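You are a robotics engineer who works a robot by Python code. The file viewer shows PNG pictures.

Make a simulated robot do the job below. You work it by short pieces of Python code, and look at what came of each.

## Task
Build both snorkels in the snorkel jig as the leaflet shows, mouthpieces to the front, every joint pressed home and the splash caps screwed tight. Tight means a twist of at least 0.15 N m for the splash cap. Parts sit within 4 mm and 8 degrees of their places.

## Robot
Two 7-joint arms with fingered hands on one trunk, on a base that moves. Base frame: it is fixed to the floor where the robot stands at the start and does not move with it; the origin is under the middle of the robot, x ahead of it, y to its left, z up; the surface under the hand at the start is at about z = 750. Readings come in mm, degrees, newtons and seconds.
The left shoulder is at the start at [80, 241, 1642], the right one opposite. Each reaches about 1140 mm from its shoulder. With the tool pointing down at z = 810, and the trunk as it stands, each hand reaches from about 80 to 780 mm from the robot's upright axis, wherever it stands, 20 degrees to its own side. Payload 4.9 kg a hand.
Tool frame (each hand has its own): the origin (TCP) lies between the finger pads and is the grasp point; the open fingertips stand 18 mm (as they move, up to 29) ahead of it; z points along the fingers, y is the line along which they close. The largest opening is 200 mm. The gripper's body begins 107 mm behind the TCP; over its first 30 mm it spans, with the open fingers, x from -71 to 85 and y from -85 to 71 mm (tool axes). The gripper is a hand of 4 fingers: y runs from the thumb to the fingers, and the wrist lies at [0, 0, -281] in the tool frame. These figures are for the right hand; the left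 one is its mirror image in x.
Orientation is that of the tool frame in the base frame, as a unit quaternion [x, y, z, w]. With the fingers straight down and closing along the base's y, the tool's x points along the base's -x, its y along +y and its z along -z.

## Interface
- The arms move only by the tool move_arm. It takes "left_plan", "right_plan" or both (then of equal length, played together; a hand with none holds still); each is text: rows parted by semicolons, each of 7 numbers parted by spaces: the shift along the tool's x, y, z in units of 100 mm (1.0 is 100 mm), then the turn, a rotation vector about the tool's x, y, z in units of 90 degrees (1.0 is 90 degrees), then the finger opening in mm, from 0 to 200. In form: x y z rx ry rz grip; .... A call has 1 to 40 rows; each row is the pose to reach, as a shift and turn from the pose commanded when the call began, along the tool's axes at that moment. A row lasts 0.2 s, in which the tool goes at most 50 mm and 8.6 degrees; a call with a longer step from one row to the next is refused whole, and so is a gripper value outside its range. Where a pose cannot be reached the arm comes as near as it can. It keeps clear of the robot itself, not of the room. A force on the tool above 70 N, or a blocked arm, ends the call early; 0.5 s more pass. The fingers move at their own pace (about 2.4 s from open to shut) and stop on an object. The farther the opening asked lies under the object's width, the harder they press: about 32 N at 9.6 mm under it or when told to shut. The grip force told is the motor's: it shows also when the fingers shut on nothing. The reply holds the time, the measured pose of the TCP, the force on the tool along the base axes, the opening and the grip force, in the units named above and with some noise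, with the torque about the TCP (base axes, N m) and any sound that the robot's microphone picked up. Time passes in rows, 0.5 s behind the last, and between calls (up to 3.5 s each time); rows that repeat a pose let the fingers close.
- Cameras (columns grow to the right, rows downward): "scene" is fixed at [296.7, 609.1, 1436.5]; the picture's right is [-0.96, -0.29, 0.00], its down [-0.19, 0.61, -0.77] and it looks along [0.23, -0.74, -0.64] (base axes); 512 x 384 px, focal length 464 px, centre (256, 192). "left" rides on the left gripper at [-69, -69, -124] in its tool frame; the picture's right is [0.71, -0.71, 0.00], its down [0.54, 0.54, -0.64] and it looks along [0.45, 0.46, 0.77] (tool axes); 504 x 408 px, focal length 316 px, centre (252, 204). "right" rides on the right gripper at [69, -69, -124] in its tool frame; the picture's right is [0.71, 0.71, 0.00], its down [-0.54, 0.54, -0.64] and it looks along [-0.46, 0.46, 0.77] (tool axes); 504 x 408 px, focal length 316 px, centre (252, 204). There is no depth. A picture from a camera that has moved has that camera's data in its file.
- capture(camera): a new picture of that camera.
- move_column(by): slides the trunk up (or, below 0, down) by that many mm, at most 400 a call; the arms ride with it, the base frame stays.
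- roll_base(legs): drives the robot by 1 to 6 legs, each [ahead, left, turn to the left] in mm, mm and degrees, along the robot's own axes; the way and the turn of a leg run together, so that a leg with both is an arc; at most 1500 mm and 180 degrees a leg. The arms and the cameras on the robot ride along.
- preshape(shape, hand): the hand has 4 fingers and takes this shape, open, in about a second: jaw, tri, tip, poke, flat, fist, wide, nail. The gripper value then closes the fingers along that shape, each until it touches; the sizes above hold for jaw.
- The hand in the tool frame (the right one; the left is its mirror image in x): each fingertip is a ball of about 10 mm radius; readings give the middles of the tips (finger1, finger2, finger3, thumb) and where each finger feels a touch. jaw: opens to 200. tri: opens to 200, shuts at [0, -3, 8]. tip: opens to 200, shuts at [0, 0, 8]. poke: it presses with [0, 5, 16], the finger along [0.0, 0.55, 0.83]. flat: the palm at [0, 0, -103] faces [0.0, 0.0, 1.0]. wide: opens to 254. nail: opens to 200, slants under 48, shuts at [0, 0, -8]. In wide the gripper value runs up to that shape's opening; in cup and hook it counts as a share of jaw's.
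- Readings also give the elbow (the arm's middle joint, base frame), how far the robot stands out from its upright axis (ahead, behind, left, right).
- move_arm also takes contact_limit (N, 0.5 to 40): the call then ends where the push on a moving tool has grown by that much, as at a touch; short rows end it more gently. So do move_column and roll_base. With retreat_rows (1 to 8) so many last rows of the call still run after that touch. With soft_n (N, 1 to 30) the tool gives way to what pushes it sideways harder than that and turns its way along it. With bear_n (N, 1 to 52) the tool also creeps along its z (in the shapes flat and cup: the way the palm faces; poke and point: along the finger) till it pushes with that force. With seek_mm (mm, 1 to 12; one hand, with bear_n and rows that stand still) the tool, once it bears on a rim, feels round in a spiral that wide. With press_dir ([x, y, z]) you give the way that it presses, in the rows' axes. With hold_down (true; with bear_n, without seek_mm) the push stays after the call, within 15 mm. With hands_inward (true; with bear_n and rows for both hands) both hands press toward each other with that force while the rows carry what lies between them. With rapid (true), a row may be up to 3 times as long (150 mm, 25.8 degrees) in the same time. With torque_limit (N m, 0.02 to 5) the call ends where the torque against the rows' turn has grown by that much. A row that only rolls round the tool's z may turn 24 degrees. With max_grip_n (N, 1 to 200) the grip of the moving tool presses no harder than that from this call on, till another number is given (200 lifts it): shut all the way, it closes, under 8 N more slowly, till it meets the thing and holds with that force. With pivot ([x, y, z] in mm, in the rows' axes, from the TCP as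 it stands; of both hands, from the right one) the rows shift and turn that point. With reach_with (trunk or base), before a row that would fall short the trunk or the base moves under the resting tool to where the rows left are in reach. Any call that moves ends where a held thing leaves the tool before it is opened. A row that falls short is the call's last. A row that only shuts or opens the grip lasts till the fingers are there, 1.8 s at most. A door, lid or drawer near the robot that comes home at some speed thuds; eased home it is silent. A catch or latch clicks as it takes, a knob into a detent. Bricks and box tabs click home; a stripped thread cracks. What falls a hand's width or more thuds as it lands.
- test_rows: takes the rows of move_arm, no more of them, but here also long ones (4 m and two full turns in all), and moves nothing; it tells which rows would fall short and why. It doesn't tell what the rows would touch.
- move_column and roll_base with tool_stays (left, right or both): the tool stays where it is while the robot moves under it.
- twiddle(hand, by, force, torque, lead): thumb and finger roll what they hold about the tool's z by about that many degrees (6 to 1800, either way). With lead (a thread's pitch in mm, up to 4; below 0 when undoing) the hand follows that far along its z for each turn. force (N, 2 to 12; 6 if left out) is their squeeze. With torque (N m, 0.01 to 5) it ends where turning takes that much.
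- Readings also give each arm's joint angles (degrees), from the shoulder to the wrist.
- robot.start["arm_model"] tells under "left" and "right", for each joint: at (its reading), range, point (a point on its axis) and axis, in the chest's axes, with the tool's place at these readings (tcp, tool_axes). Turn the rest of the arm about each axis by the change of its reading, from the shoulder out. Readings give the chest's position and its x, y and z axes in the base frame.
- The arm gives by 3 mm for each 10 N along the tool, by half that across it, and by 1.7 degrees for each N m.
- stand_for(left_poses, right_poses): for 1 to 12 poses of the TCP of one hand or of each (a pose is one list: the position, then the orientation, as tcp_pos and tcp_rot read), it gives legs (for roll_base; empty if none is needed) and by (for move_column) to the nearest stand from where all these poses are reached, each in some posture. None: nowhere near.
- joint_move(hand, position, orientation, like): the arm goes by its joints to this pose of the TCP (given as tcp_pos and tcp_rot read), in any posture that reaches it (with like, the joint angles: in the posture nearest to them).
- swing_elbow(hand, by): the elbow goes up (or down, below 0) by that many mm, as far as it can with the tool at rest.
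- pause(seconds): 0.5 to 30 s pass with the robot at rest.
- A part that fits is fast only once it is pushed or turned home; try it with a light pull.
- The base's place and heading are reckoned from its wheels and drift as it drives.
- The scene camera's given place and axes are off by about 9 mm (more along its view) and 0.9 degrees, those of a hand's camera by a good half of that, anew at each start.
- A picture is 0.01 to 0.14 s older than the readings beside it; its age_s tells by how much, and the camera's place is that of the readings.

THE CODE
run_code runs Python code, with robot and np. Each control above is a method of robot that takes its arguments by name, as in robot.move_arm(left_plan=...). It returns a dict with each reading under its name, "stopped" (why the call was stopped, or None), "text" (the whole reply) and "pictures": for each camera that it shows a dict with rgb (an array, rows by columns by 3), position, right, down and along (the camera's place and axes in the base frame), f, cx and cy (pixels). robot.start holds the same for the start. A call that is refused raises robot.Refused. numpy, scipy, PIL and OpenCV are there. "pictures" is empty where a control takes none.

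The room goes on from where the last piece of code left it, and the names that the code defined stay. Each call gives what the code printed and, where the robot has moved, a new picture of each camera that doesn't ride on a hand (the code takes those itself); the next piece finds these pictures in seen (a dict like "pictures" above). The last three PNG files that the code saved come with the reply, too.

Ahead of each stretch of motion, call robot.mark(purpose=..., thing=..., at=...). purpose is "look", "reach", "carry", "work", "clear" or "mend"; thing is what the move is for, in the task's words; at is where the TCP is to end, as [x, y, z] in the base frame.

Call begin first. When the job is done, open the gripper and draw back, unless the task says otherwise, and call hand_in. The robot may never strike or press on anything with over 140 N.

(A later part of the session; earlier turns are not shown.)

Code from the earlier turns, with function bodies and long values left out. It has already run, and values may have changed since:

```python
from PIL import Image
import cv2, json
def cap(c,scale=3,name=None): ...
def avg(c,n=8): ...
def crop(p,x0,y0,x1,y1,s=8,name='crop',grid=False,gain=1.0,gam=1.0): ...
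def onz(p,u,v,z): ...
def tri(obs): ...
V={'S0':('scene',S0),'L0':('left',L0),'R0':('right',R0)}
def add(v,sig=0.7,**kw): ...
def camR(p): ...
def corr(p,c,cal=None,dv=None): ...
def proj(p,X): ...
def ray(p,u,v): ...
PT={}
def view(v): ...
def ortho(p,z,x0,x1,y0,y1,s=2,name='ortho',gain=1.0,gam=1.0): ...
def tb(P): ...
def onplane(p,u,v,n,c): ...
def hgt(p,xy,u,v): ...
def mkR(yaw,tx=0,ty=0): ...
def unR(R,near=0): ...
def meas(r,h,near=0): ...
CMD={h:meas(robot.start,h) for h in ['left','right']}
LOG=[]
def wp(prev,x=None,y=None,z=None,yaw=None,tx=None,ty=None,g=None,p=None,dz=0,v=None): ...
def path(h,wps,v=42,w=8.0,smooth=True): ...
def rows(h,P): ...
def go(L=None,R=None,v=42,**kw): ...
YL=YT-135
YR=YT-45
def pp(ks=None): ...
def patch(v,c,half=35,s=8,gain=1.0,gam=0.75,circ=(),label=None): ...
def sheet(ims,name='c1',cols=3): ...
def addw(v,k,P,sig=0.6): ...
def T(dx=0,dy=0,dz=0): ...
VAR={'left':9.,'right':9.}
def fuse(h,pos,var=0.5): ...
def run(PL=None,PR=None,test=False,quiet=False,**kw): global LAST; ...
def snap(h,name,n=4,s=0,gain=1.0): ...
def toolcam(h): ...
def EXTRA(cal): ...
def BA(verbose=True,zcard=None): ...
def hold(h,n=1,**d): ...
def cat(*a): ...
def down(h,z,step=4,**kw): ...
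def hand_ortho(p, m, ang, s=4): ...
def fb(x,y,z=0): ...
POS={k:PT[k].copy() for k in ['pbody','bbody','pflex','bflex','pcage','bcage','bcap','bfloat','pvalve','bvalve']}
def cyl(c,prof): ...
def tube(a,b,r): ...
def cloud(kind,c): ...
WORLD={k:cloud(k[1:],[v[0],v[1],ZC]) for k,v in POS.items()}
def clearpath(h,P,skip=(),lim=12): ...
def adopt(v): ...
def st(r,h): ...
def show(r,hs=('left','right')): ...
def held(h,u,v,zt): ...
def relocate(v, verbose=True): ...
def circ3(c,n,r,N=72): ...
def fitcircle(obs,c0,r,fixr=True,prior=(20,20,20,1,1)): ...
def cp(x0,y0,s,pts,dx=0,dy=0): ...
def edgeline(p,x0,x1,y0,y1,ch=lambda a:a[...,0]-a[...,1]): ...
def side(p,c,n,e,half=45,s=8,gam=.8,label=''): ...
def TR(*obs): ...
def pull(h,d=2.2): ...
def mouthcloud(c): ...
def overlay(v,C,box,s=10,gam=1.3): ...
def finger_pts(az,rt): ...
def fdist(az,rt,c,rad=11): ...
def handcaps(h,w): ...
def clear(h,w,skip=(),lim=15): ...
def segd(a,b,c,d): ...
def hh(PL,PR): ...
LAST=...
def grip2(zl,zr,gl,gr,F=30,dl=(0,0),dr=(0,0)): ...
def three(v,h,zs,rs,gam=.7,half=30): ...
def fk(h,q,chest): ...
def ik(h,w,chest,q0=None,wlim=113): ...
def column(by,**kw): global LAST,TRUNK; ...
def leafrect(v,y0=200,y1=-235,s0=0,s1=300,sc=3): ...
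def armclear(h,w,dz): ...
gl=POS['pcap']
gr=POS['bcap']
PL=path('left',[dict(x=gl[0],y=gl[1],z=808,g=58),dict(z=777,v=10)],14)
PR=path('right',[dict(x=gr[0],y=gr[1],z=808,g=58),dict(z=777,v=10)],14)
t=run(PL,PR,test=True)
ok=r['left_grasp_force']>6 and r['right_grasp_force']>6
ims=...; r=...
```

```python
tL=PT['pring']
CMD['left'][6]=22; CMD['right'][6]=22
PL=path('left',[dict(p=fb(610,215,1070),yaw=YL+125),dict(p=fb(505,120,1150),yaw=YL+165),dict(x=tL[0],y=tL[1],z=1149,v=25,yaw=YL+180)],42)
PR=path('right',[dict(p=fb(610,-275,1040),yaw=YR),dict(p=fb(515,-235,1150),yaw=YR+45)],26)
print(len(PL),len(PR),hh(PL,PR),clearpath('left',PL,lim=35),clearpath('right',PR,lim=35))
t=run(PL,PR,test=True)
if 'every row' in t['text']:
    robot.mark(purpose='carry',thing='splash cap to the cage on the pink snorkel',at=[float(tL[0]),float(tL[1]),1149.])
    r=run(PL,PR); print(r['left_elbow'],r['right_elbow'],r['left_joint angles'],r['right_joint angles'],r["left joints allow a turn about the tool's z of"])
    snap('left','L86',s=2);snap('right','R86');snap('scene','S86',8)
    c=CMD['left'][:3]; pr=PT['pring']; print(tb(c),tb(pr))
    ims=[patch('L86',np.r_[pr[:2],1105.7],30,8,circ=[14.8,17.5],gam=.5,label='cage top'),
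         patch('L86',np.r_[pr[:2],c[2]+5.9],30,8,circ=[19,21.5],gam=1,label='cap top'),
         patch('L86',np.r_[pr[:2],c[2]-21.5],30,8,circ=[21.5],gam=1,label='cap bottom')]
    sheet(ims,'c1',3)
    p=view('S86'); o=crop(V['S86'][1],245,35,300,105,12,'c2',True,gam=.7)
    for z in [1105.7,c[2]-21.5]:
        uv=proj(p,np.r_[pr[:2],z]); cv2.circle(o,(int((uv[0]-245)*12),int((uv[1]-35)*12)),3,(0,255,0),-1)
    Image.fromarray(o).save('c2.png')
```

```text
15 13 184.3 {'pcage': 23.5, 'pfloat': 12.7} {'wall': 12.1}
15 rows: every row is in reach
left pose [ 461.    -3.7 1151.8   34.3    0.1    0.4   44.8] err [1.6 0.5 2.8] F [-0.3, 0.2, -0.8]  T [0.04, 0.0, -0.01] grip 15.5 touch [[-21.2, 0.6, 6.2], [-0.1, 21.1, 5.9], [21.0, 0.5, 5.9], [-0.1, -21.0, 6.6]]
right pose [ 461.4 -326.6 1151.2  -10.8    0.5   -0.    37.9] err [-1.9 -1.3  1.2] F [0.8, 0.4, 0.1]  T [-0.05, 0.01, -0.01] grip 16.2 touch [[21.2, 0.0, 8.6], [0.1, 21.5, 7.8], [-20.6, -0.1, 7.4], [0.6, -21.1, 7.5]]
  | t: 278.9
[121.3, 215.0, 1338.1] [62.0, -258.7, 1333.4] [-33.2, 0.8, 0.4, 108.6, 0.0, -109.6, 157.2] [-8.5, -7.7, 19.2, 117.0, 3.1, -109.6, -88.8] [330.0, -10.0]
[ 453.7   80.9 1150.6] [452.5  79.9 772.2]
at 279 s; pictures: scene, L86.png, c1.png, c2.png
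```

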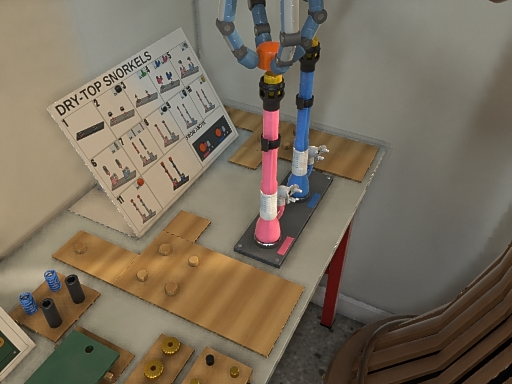

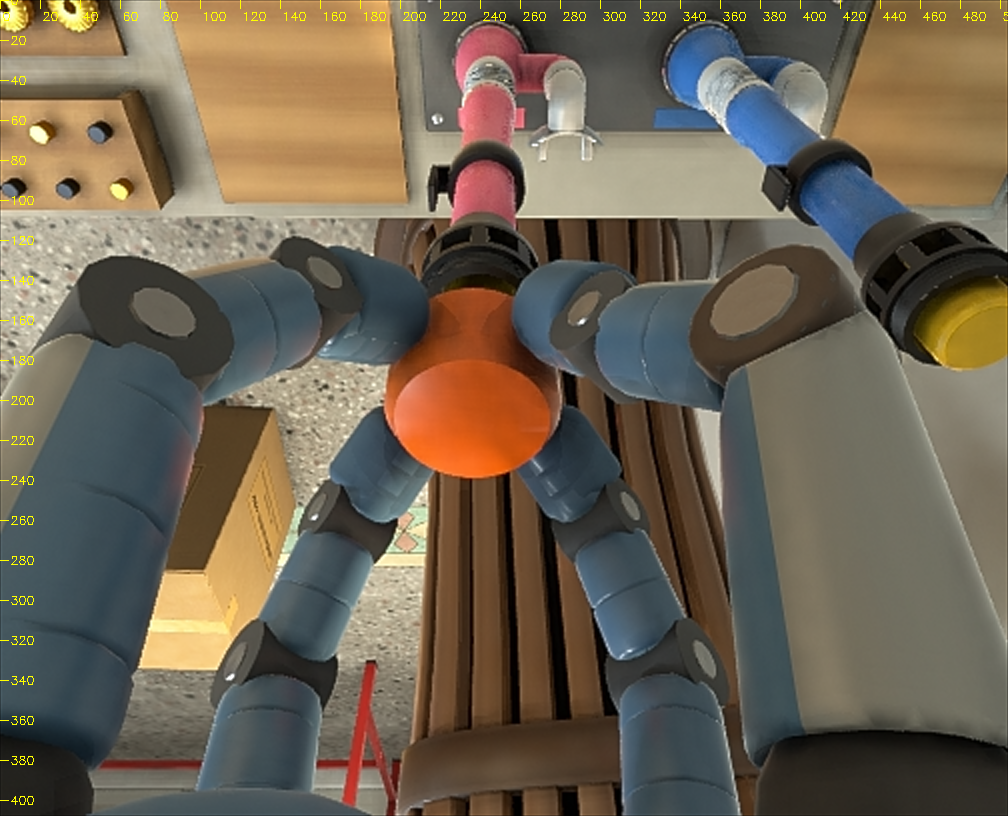

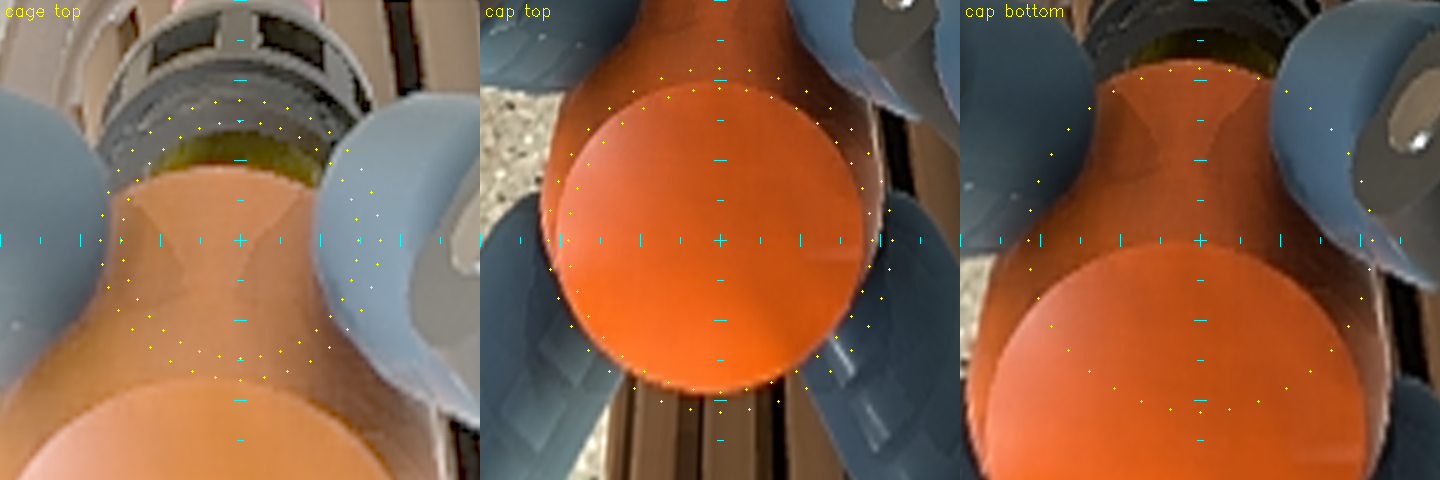

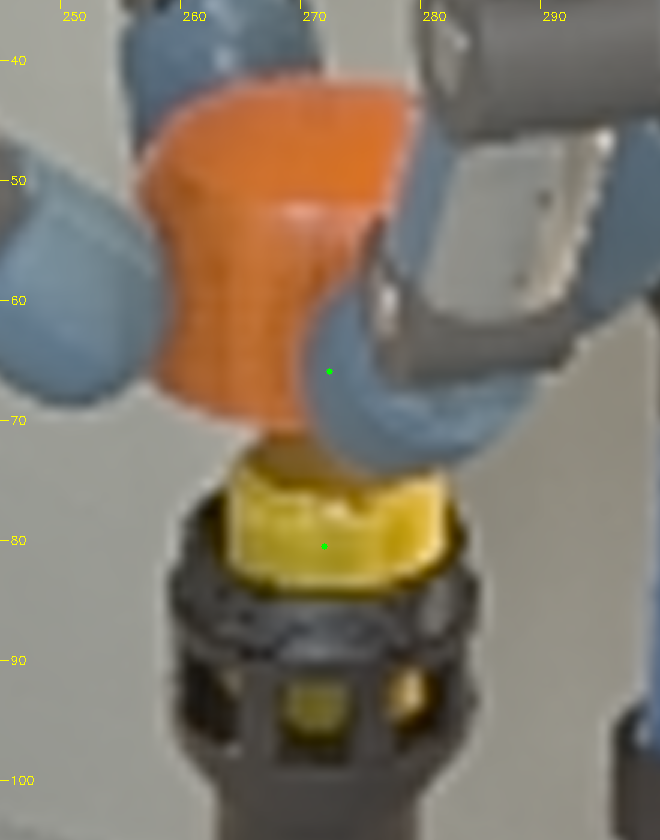

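```python
tgt=CMD['left'][:3]+T(-1.6,-0.7)
robot.mark(purpose='carry',thing='splash cap onto the thread (pink)',at=[float(tgt[0]),float(tgt[1]),1122.])
zs=[1146,1141,1136,1132,1129,1126.5,1124,1122,1120,1118,1116,1114]
P=np.array([wp(CMD['left'],x=tgt[0],y=tgt[1],z=z,tx=0,ty=-0.3) for z in zs])
r=run(PL=P,contact_limit=4); print(r['stopped'],CMD['left'])
snap('left','L87',s=2);snap('scene','S87',8); crop(V['S87'][1],245,35,300,105,12,'c2',True,gam=.7);
```

```text
left pose [ 457.2   -3.8 1125.1   34.3    0.2    0.3   44.8] err [-1.9  0.1 11.1] F [0.8, 0.9, 0.5]  T [0.01, -0.03, -0.02] grip 16.3 touch [[-21.0, -0.3, 6.6], [-0.1, 20.7, 6.1], [21.1, -0.7, 5.6], [-0.3, -21.0, 5.5]]
  | t: 281.2 | stopped in row 9 (left hand): the force on the tool changed by as much as was asked; the commanded pose now lies on the row's line, as far along as the tool got
stopped in row 9 (left hand): the force on the tool changed by as much as was asked; the commanded pose now lies on the row's line, as far along as the tool got [ 457.2   -3.8 1125.    34.4    0.    -0.3   22. ]
at 281 s; pictures: scene, L87.png, c2.png
```

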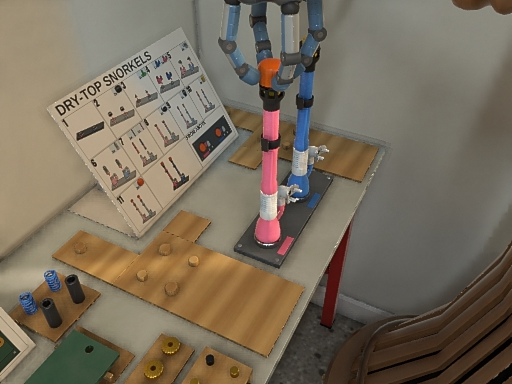

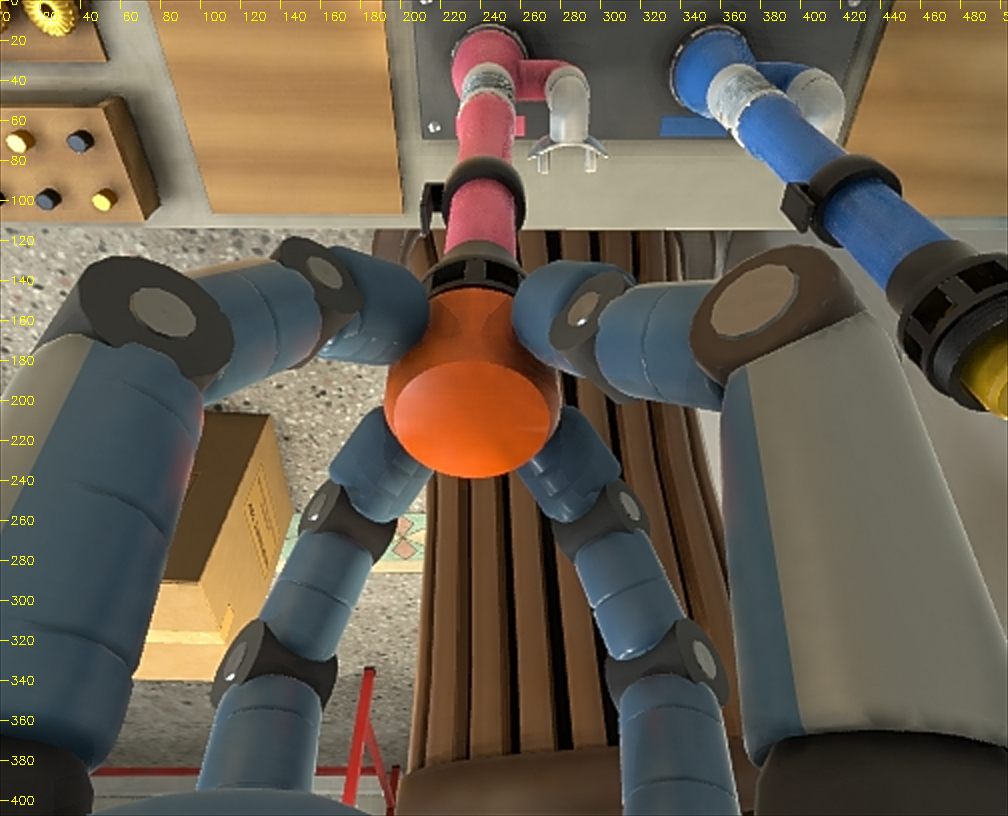

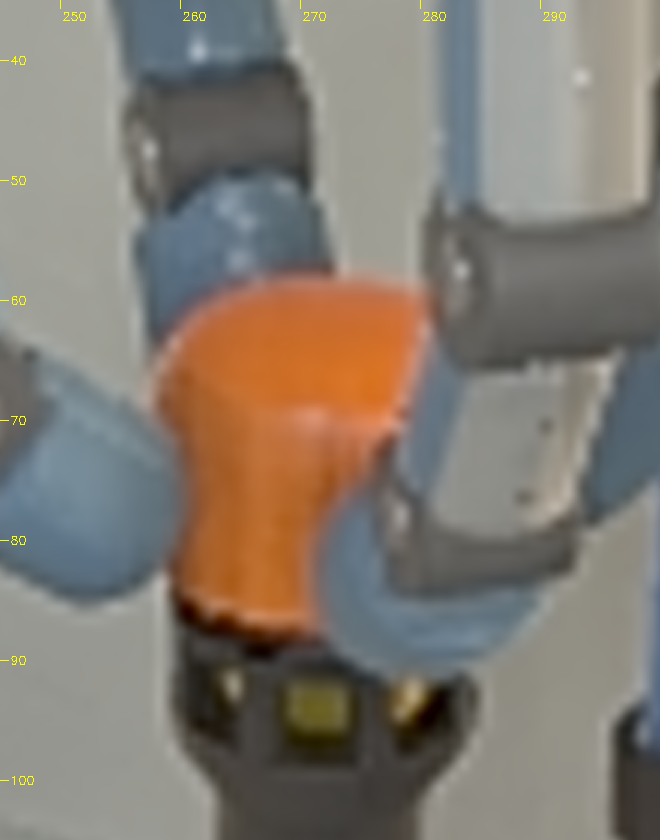

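```python
def screw(h,deg,step=12.,tail=0,**kw):
    global LAST
    n=int(np.ceil(abs(deg)/step)); g=CMD[h][6]
    a=[deg*(i+1)/n for i in range(n)]+[deg]*tail
    plan='; '.join('0 0 0 0 0 %.5f %g'%(x/90,g) for x in a)
    y0=CMD[h][3]
    r=robot.move_arm(**{h+'_plan':plan},**kw); LAST=r
    m=meas(r,h,y0-deg)
    j7=r[h+'_joint angles'][6]
    F=np.array(r[h+'_force']); CMD[h][:3]=np.array(r[h+'_tcp_pos'])-F*np.array([0,0,.3]); CMD[h][3:6]=m[3:6]; VAR[h]=0.5
    show(r,[h]); print('  j7',j7,'allow',r[h+" joints allow a turn about the tool's z of"],'tips',r[h+'_fingertips'])
    LOG.append((r,{k:CMD[k].copy() for k in CMD})); return r
def stackview(v0,v1,name='c2'):
    sheet([crop(V[v][1],245,135,335,250,6,name,True,gam=.8) for v in (v0,v1)]+[crop(V[v1][1],245,10,335,125,6,name,True,gam=.7)],name,3)
robot.mark(purpose='work',thing='screw the splash cap on (pink)',at=[459.,-4.,1120.])
r=screw('left',120,12,bear_n=4,torque_limit=0.1)
snap('scene','S88',8); stackview('S87','S88')
```

```text
left pose [ 458.6   -4.6 1124.9  -85.9    0.1   -0.1   45.1] err [0.  0.  1.1] F [0.0, 0.3, 3.7]  T [0.02, 0.0, 0.02] grip 15.6 touch [[-20.8, 0.8, 5.7], [0.0, 20.6, 6.5], [21.4, 0.8, 6.5], [-0.6, -20.7, 5.4]]
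  | t: 283.6
  j7 37.1 allow [210.0, -130.0] tips [[-28.6, 0.7, 5.3], [0.1, 28.0, 5.6], [28.4, -0.2, 6.1], [-0.3, -28.1, 5.7]]
at 284 s; pictures: scene, c2.png
```

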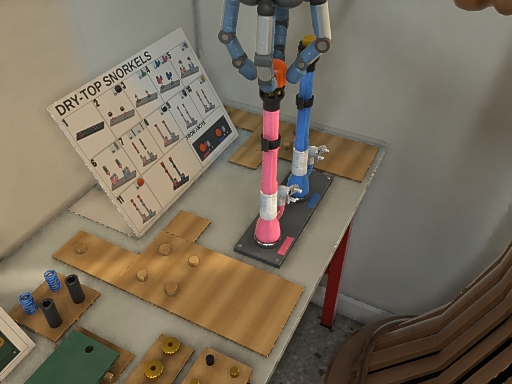

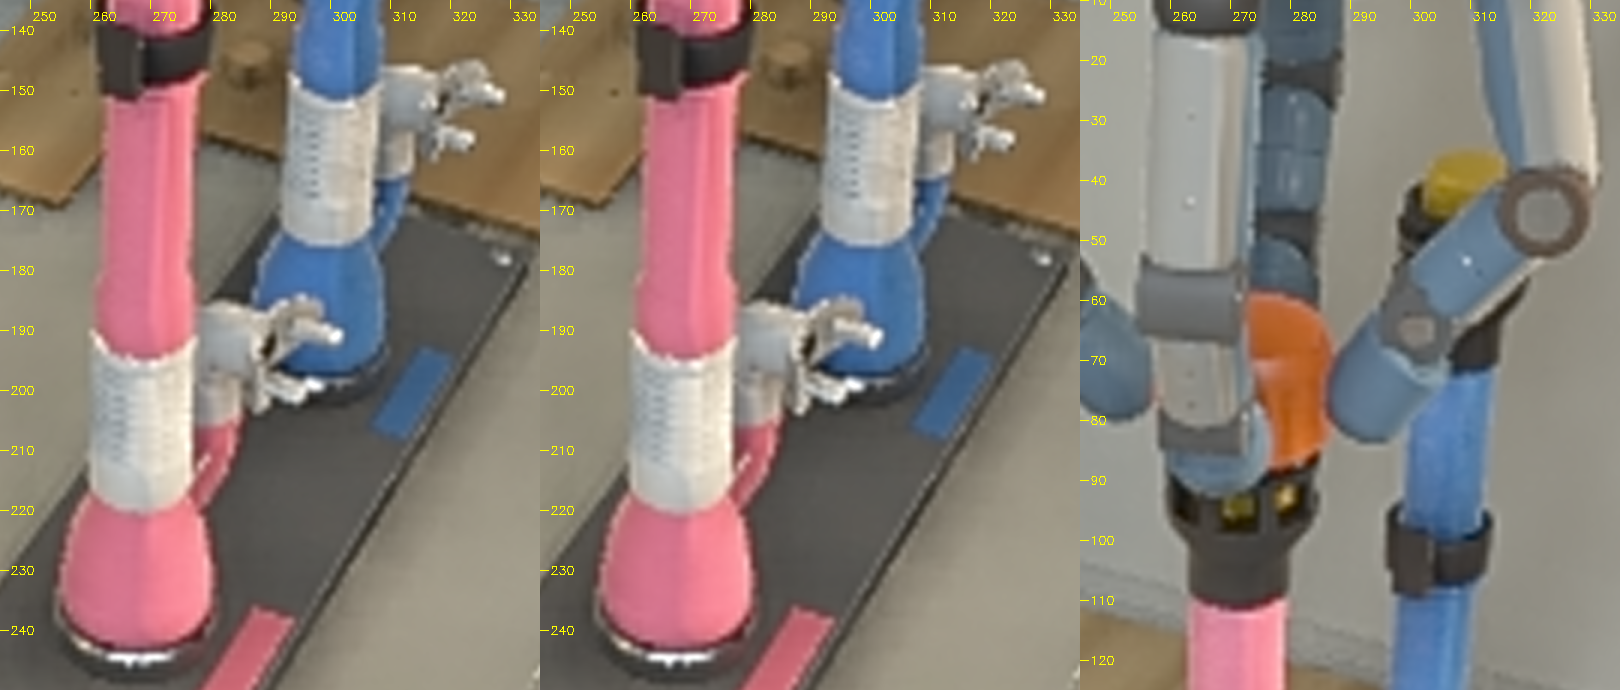

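```python
r=screw('left',200,10,bear_n=4,torque_limit=0.1)
snap('scene','S89',8); stackview('S87','S89')
```

```text
left pose [ 457.    -2.8 1124.1 -285.8    0.    -0.3   44.7] err [0.  0.  1.2] F [-0.4, -0.1, 4.1]  T [-0.01, -0.09, 0.04] grip 15.6 touch [[-20.8, 0.1, 6.2], [-0.4, 20.4, 6.8], [21.2, -0.2, 5.8], [0.4, -22.3, 5.6]]
  | t: 288.1
  j7 -162.9 allow [10.0, -330.0] tips [[-28.2, 0.1, 5.7], [-1.3, 28.1, 5.4], [28.4, -0.2, 6.1], [-0.3, -28.1, 5.7]]
at 288 s; pictures: scene, c2.png
```

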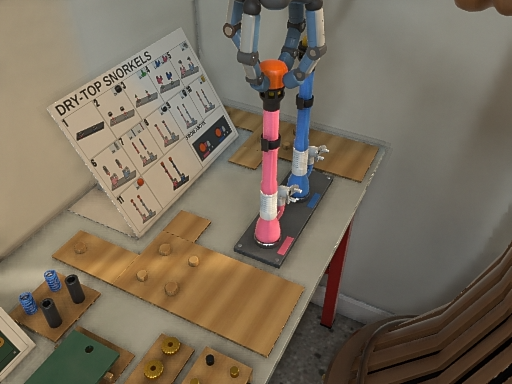

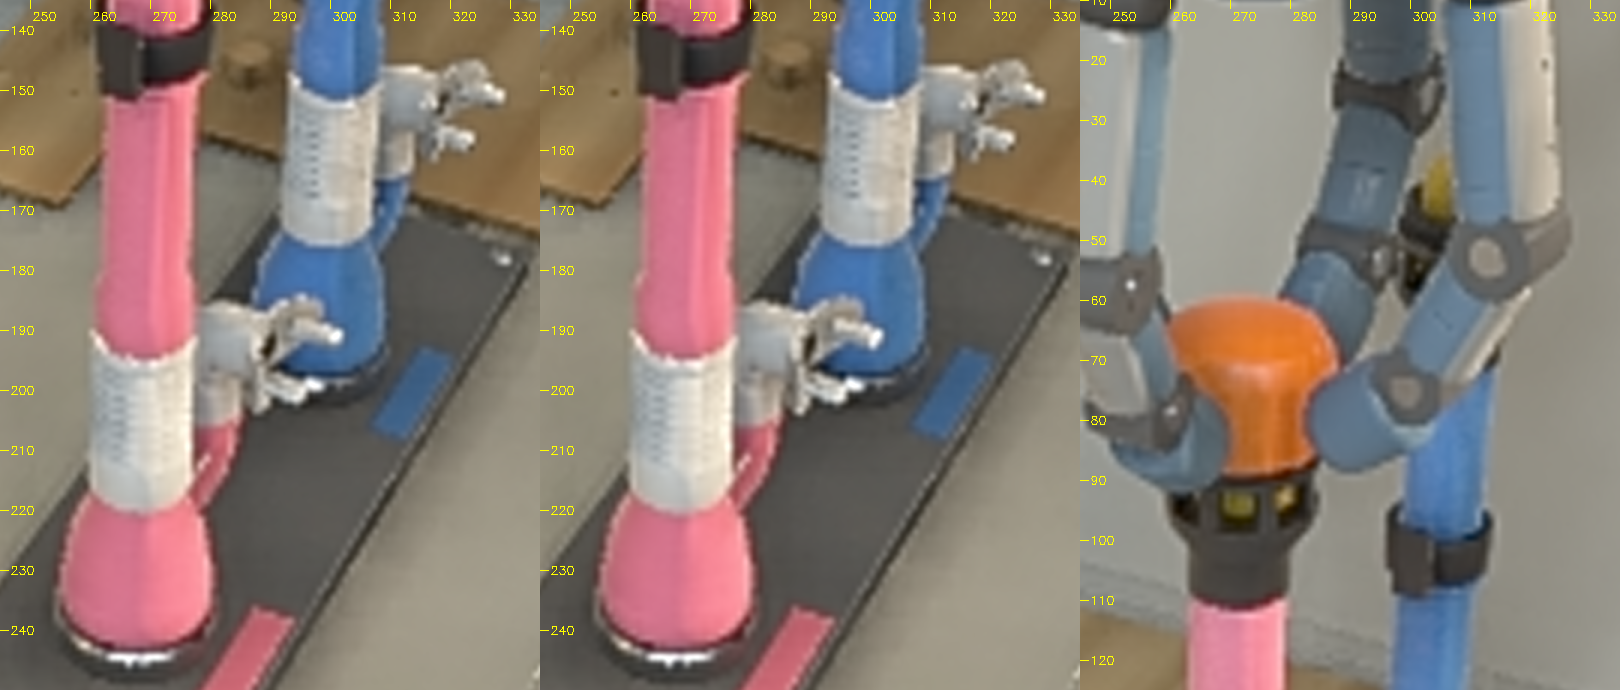

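```python
def captop(v,u0,u1,v0,v1):
    a=V[v][1]['rgb']; s=(a[...,0]-a[...,2]); out=[]
    for u in range(u0,u1):
        c=s[v0:v1,u]; hi=np.median(c[-3:]); lo=np.median(c[:3]); out.append(v1-np.clip((c-lo)/(hi-lo),0,1).sum())
    return round(float(np.mean(out)),2)
print([captop(v,272,275,54,65) for v in ['S87','S88','S89']])
def regrip(h,back,gopen=56,gclose=22,relieve=1.2,**kw):
    global LAST
    n=int(np.ceil(back/23.5)); dz=-relieve/100; g=CMD[h][6]
    R=['0 0 %.4f 0 0 0 %g'%(dz,g)]+['0 0 %.4f 0 0 0 %g'%(dz,gopen)]
    R+=['0 0 %.4f 0 0 %.5f %g'%(dz,-back*(i+1)/n/90,gopen) for i in range(n)]
    R+=['0 0 %.4f 0 0 %.5f %g'%(dz,-back/90,gopen)]+['0 0 %.4f 0 0 %.5f %g'%(dz,-back/90,gclose)]*2
    y0=CMD[h][3]; r=robot.move_arm(**{h+'_plan':'; '.join(R)},**kw); LAST=r
    m=meas(r,h,y0+back); CMD[h][:6]=m[:6]; CMD[h][6]=gclose; VAR[h]=.5; show(r,[h]); print('  j7',r[h+'_joint angles'][6],'tips',r[h+'_fingertips']); return r
robot.mark(purpose='work',thing='new grip on the splash cap (pink)',at=[458.,-4.,1124.])
r=regrip('left',320,gopen=58)
snap('scene','S90',8); stackview('S87','S90'); print(captop('S90',272,275,54,65))
```

```text
[58.89, 59.1, 59.95]
left pose [ 459.3   -5.2 1122.9   34.6    0.3    0.1   39.9] err [0. 0. 0.] F [0.2, -0.3, -2.9] [0.07, -0.18, 0.08] T [0.02, -0.01, 0.04] grip 16.1 touch [[-21.8, -0.6, 7.1], [-1.0, 21.6, 8.3], [22.5, 1.2, 6.9], [1.4, -20.9, 7.7]]
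  | t: 294.9
  j7 157.7 tips [[-27.8, 0.7, 7.3], [-0.7, 29.4, 7.9], [27.8, 0.4, 7.4], [0.5, -28.7, 6.9]]
59.93
at 295 s; pictures: scene, c2.png
```

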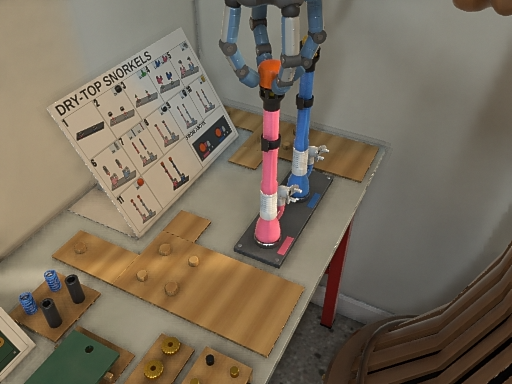

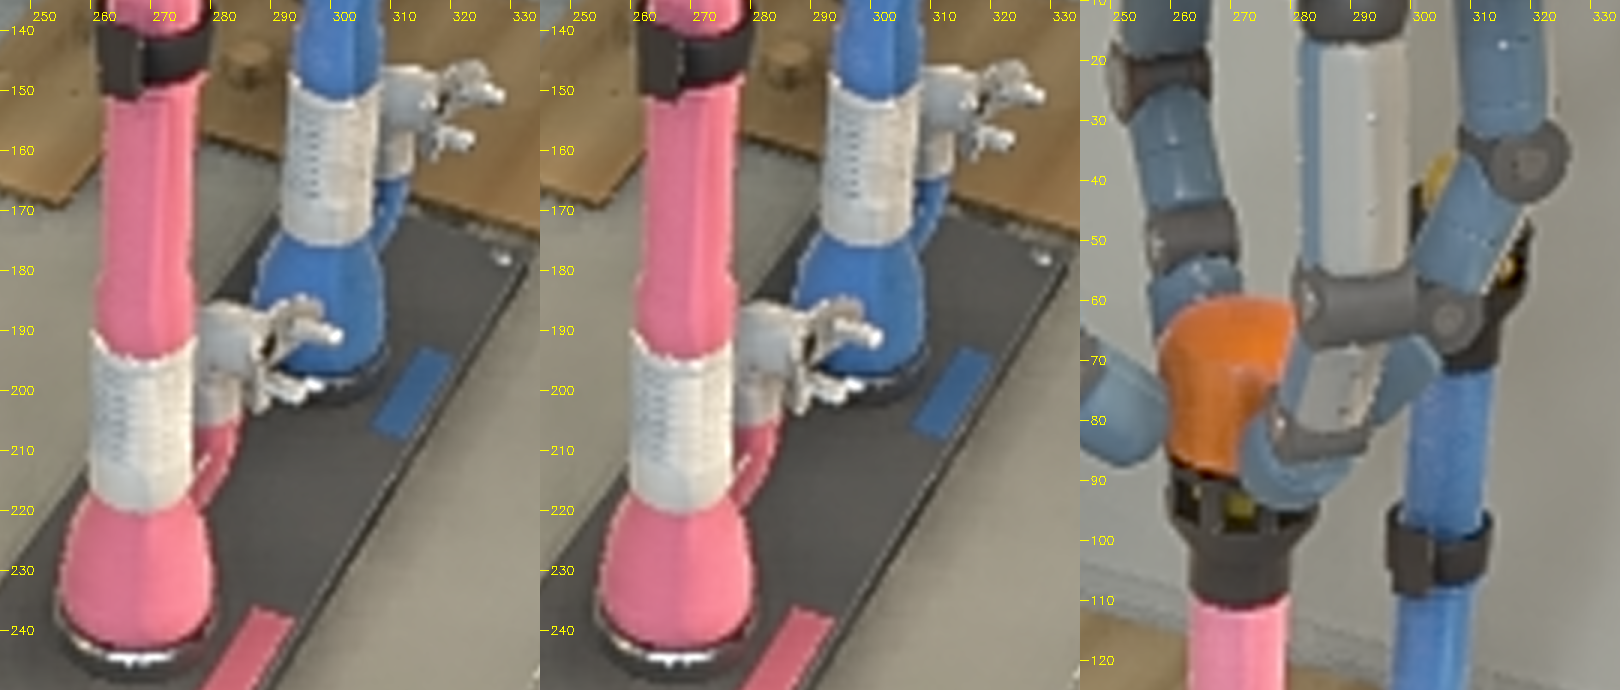

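```python
robot.mark(purpose='work',thing='screw the splash cap tight (pink)',at=[459.,-4.,1121.])
r=screw('left',160,9,bear_n=3,torque_limit=0.1)
snap('scene','S91',8); stackview('S87','S91'); print(captop('S91',272,275,55,66))
```

```text
left pose [ 458.5   -4.6 1120.2 -125.8    0.    -0.3   40.9] err [0.  0.  0.8] F [0.5, -0.1, 2.5]  T [0.03, 0.01, 0.03] grip 15.9 touch [[-22.1, -0.4, 6.8], [-2.6, 21.7, 6.9], [20.8, 1.4, 7.2], [0.7, -21.1, 7.4]]
  | t: 299.0
  j7 -2.8 allow [170.0, -170.0] tips [[-27.8, 0.7, 7.3], [-1.3, 29.0, 7.1], [27.8, 0.4, 7.4], [0.5, -28.7, 6.9]]
60.52
at 299 s; pictures: scene, c2.png
```

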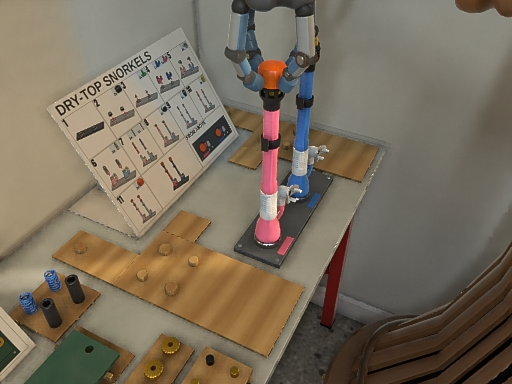

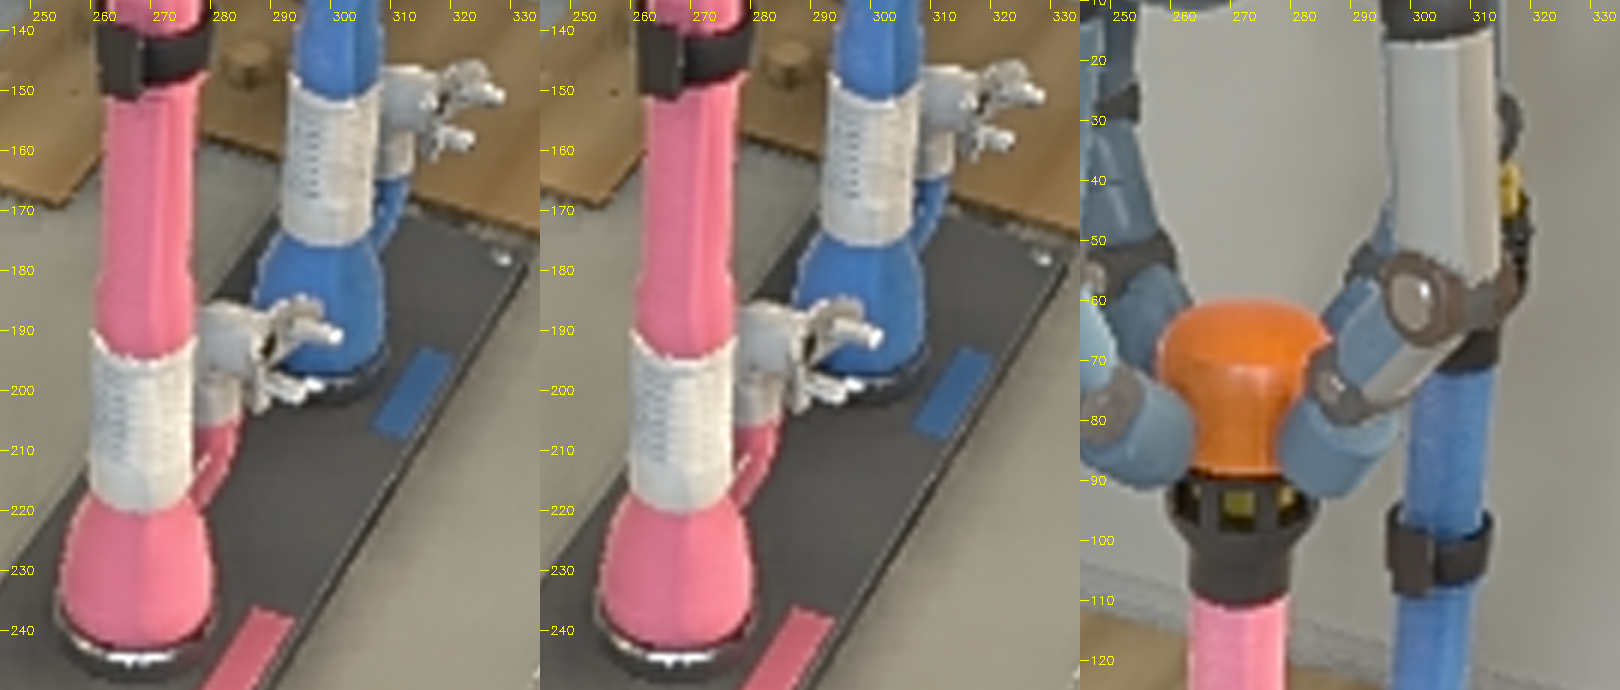

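```python
r=screw('left',163,8,bear_n=3,torque_limit=0.1)
snap('scene','S92',8); stackview('S87','S92'); print(captop('S92',272,275,55,66))
```

```text
left pose [ 458.2   -5.5 1119.2 -288.7    0.2    0.1   40.2] err [0. 0. 1.] F [0.0, -1.6, 3.3]  T [0.0, -0.05, 0.05] grip 16.1 touch [[-20.8, -0.7, 7.5], [-1.6, 22.5, 7.2], [22.2, 0.1, 7.7], [1.5, -20.8, 6.8]]
  | t: 303.7
  j7 -165.8 allow [0.0, -330.0] tips [[-27.8, 0.7, 7.3], [-1.3, 29.0, 7.1], [27.8, 0.4, 7.4], [0.5, -28.7, 6.9]]
60.97
at 304 s; pictures: scene, c2.png
```

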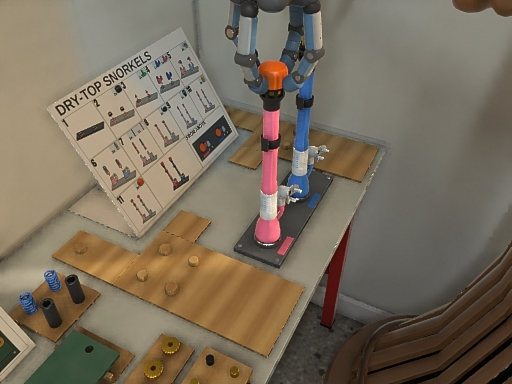

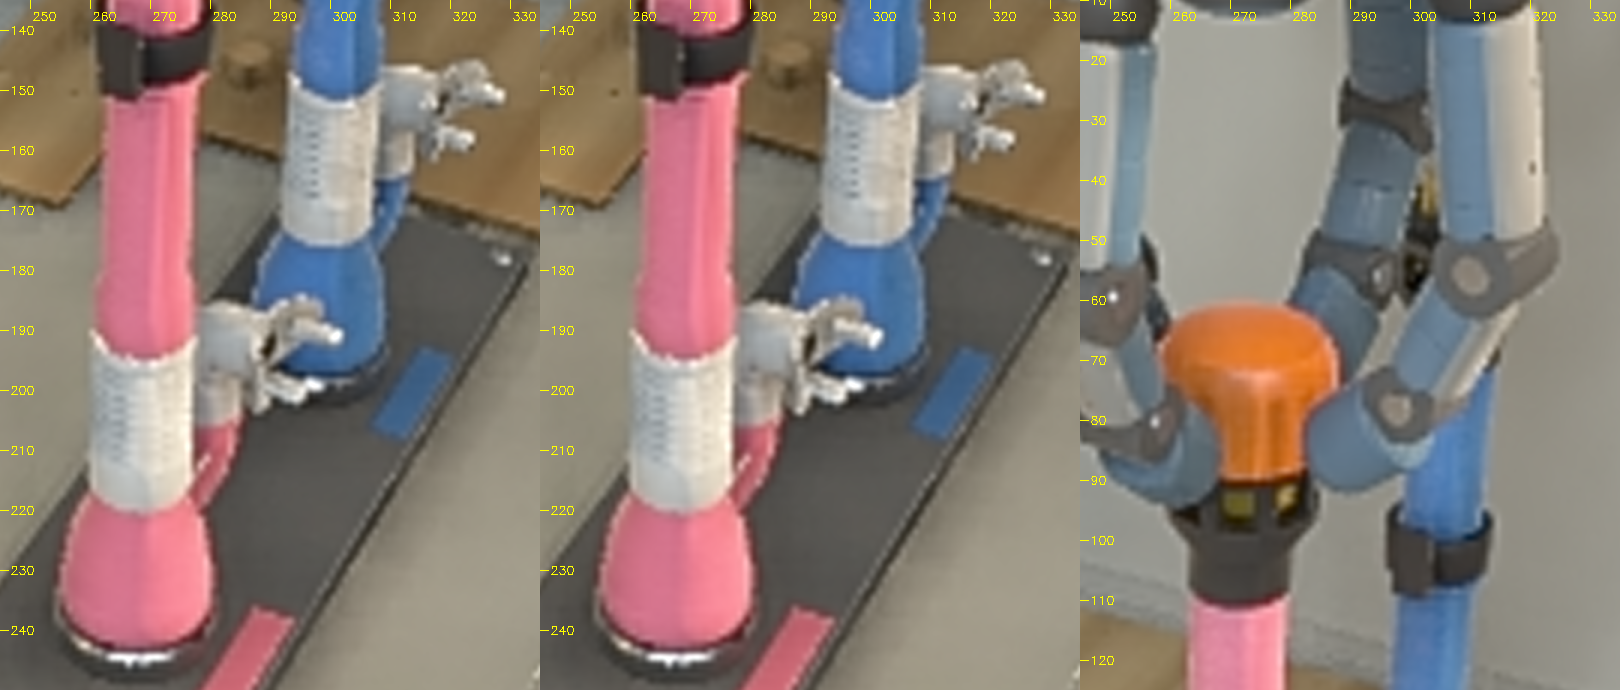

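```python
robot.mark(purpose='work',thing='new grip on the splash cap (pink)',at=[458.,-4.,1121.])
r=regrip('left',305,gopen=58,relieve=2.0)
robot.mark(purpose='work',thing='screw the splash cap tight (pink)',at=[459.,-4.,1119.])
r=screw('left',150,7.5,bear_n=3,torque_limit=0.1)
snap('scene','S93',8); stackview('S87','S93'); print(captop('S93',272,275,55,66))
```

```text
left pose [ 458.1   -4.4 1119.    16.3   -0.     0.2   39.6] err [0. 0. 0.] F [0.6, 0.4, 0.2] [0.07, 0.06, 0.46] T [0.01, 0.02, -0.02] grip 16.0 touch [[-21.7, -0.8, 6.4], [-0.1, 22.6, 8.8], [21.2, -0.6, 7.0], [0.3, -20.4, 7.8]]
  | t: 309.9
  j7 139.3 tips [[-27.8, 0.7, 7.3], [0.1, 28.1, 8.6], [27.8, 0.4, 7.4], [0.5, -28.7, 6.9]]
left pose [ 458.6   -4.5 1118.5 -133.8   -0.1   -0.    40.4] err [0. 0. 1.] F [0.6, -0.1, 3.2]  T [-0.02, 0.01, 0.03] grip 16.2 touch [[-22.0, -1.1, 7.1], [-0.8, 21.7, 7.9], [21.3, -0.5, 6.7], [0.0, -20.9, 7.8]]
  | t: 314.4
  j7 -10.8 allow [160.0, -180.0] tips [[-27.8, 0.7, 7.3], [0.1, 28.1, 8.6], [27.8, 0.4, 7.4], [0.5, -28.7, 6.9]]
61.34
at 314 s; pictures: scene, c2.png
```

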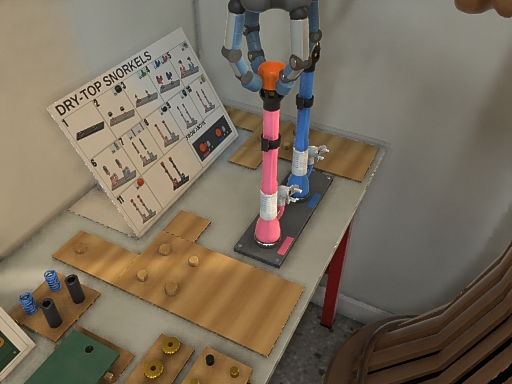

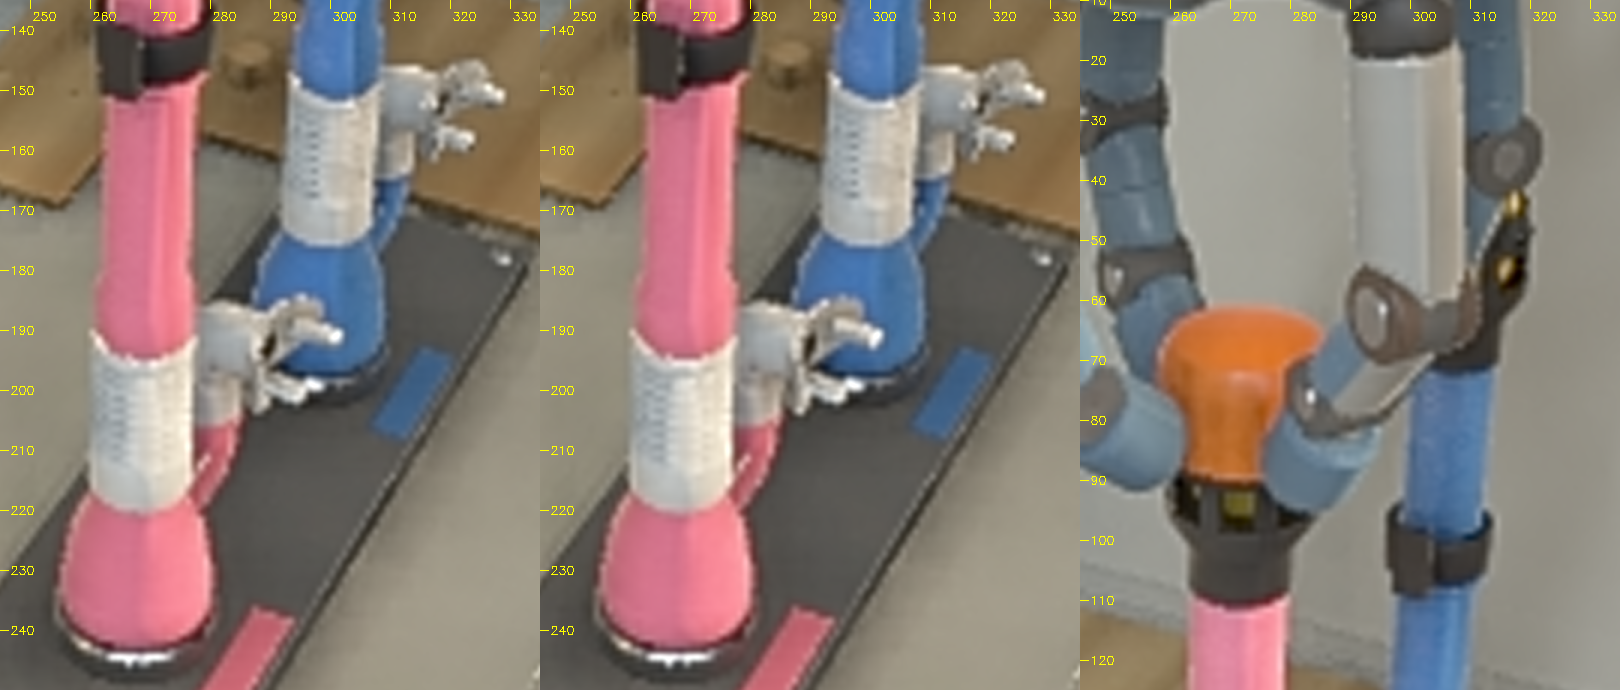

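```python
r=screw('left',156,7.5,bear_n=3,torque_limit=0.1)
snap('scene','S94',8); stackview('S87','S94'); print(captop('S94',272,275,56,67))
```

```text
left pose [ 458.    -4.5 1116.5 -290.     0.1    0.1   40.6] err [0.  0.  0.8] F [-0.3, 0.3, 2.5]  T [0.04, -0.04, 0.04] grip 15.8 touch [[-22.0, -0.7, 6.9], [-0.6, 22.4, 6.9], [20.8, 0.1, 7.3], [0.0, -20.8, 7.0]]
  | t: 319.1
  j7 -166.9 allow [0.0, -330.0] tips [[-27.8, 0.7, 7.3], [0.2, 28.8, 6.7], [27.8, 0.4, 7.4], [-0.7, -27.8, 7.3]]
62.19
at 319 s; pictures: scene, c2.png
```

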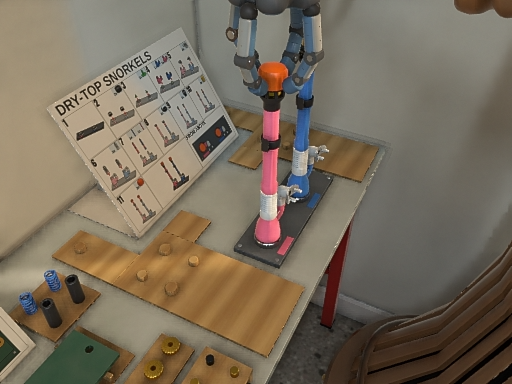

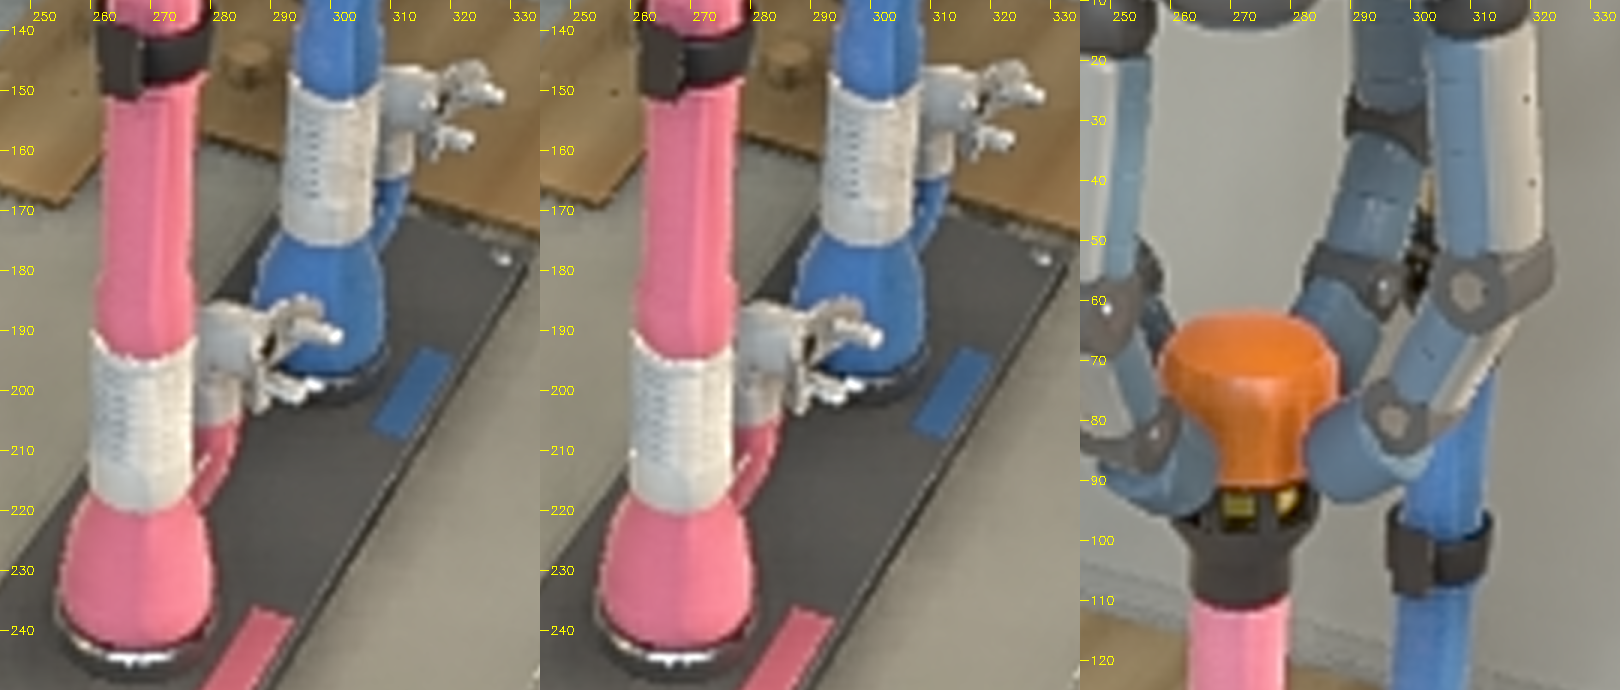

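```python
robot.mark(purpose='work',thing='new grip on the splash cap (pink)',at=[458.,-4.,1119.])
r=regrip('left',325,gopen=58,relieve=2.5)
robot.mark(purpose='work',thing='screw the splash cap tight (pink)',at=[459.,-4.,1117.])
r=screw('left',170,8,bear_n=3,torque_limit=0.1)
snap('scene','S95',8); stackview('S87','S95'); print(captop('S95',272,275,56,67))
```

```text
left pose [ 457.8   -4.1 1116.8   35.5    0.1   -0.1   39.7] err [0. 0. 0.] F [-0.3, -1.1, -1.3] [0.01, -0.13, 0.6] T [0.04, -0.02, 0.04] grip 16.4 touch [[-21.9, -1.1, 6.9], [-0.1, 22.2, 8.1], [20.9, 0.2, 6.9], [1.2, -20.1, 6.8]]
  | t: 325.6
  j7 158.5 tips [[-29.0, -1.3, 6.9], [0.3, 28.8, 7.3], [27.8, 0.4, 7.4], [0.4, -27.6, 6.1]]
left pose [ 459.6   -3.7 1117.8  -86.6    0.2    0.    39.6] err [ 0.   0.  -0.1] F [-0.1, -0.6, -0.2]  T [-0.01, 0.0, 0.06] grip 16.5 touch [[-21.5, -2.0, 6.9], [-2.4, 22.4, 8.6], [20.6, 1.0, 7.5], [1.1, -21.2, 7.4]]
  | t: 329.6 | stopped in row 18 (left hand): the torque grew by the amount asked; the commanded pose is now the measured one
  j7 36.4 allow [200.0, -130.0] tips [[-29.0, -1.3, 6.9], [0.2, 28.3, 8.4], [27.8, 0.4, 7.4], [-0.7, -28.5, 8.4]]
61.67
at 330 s; pictures: scene, c2.png
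```

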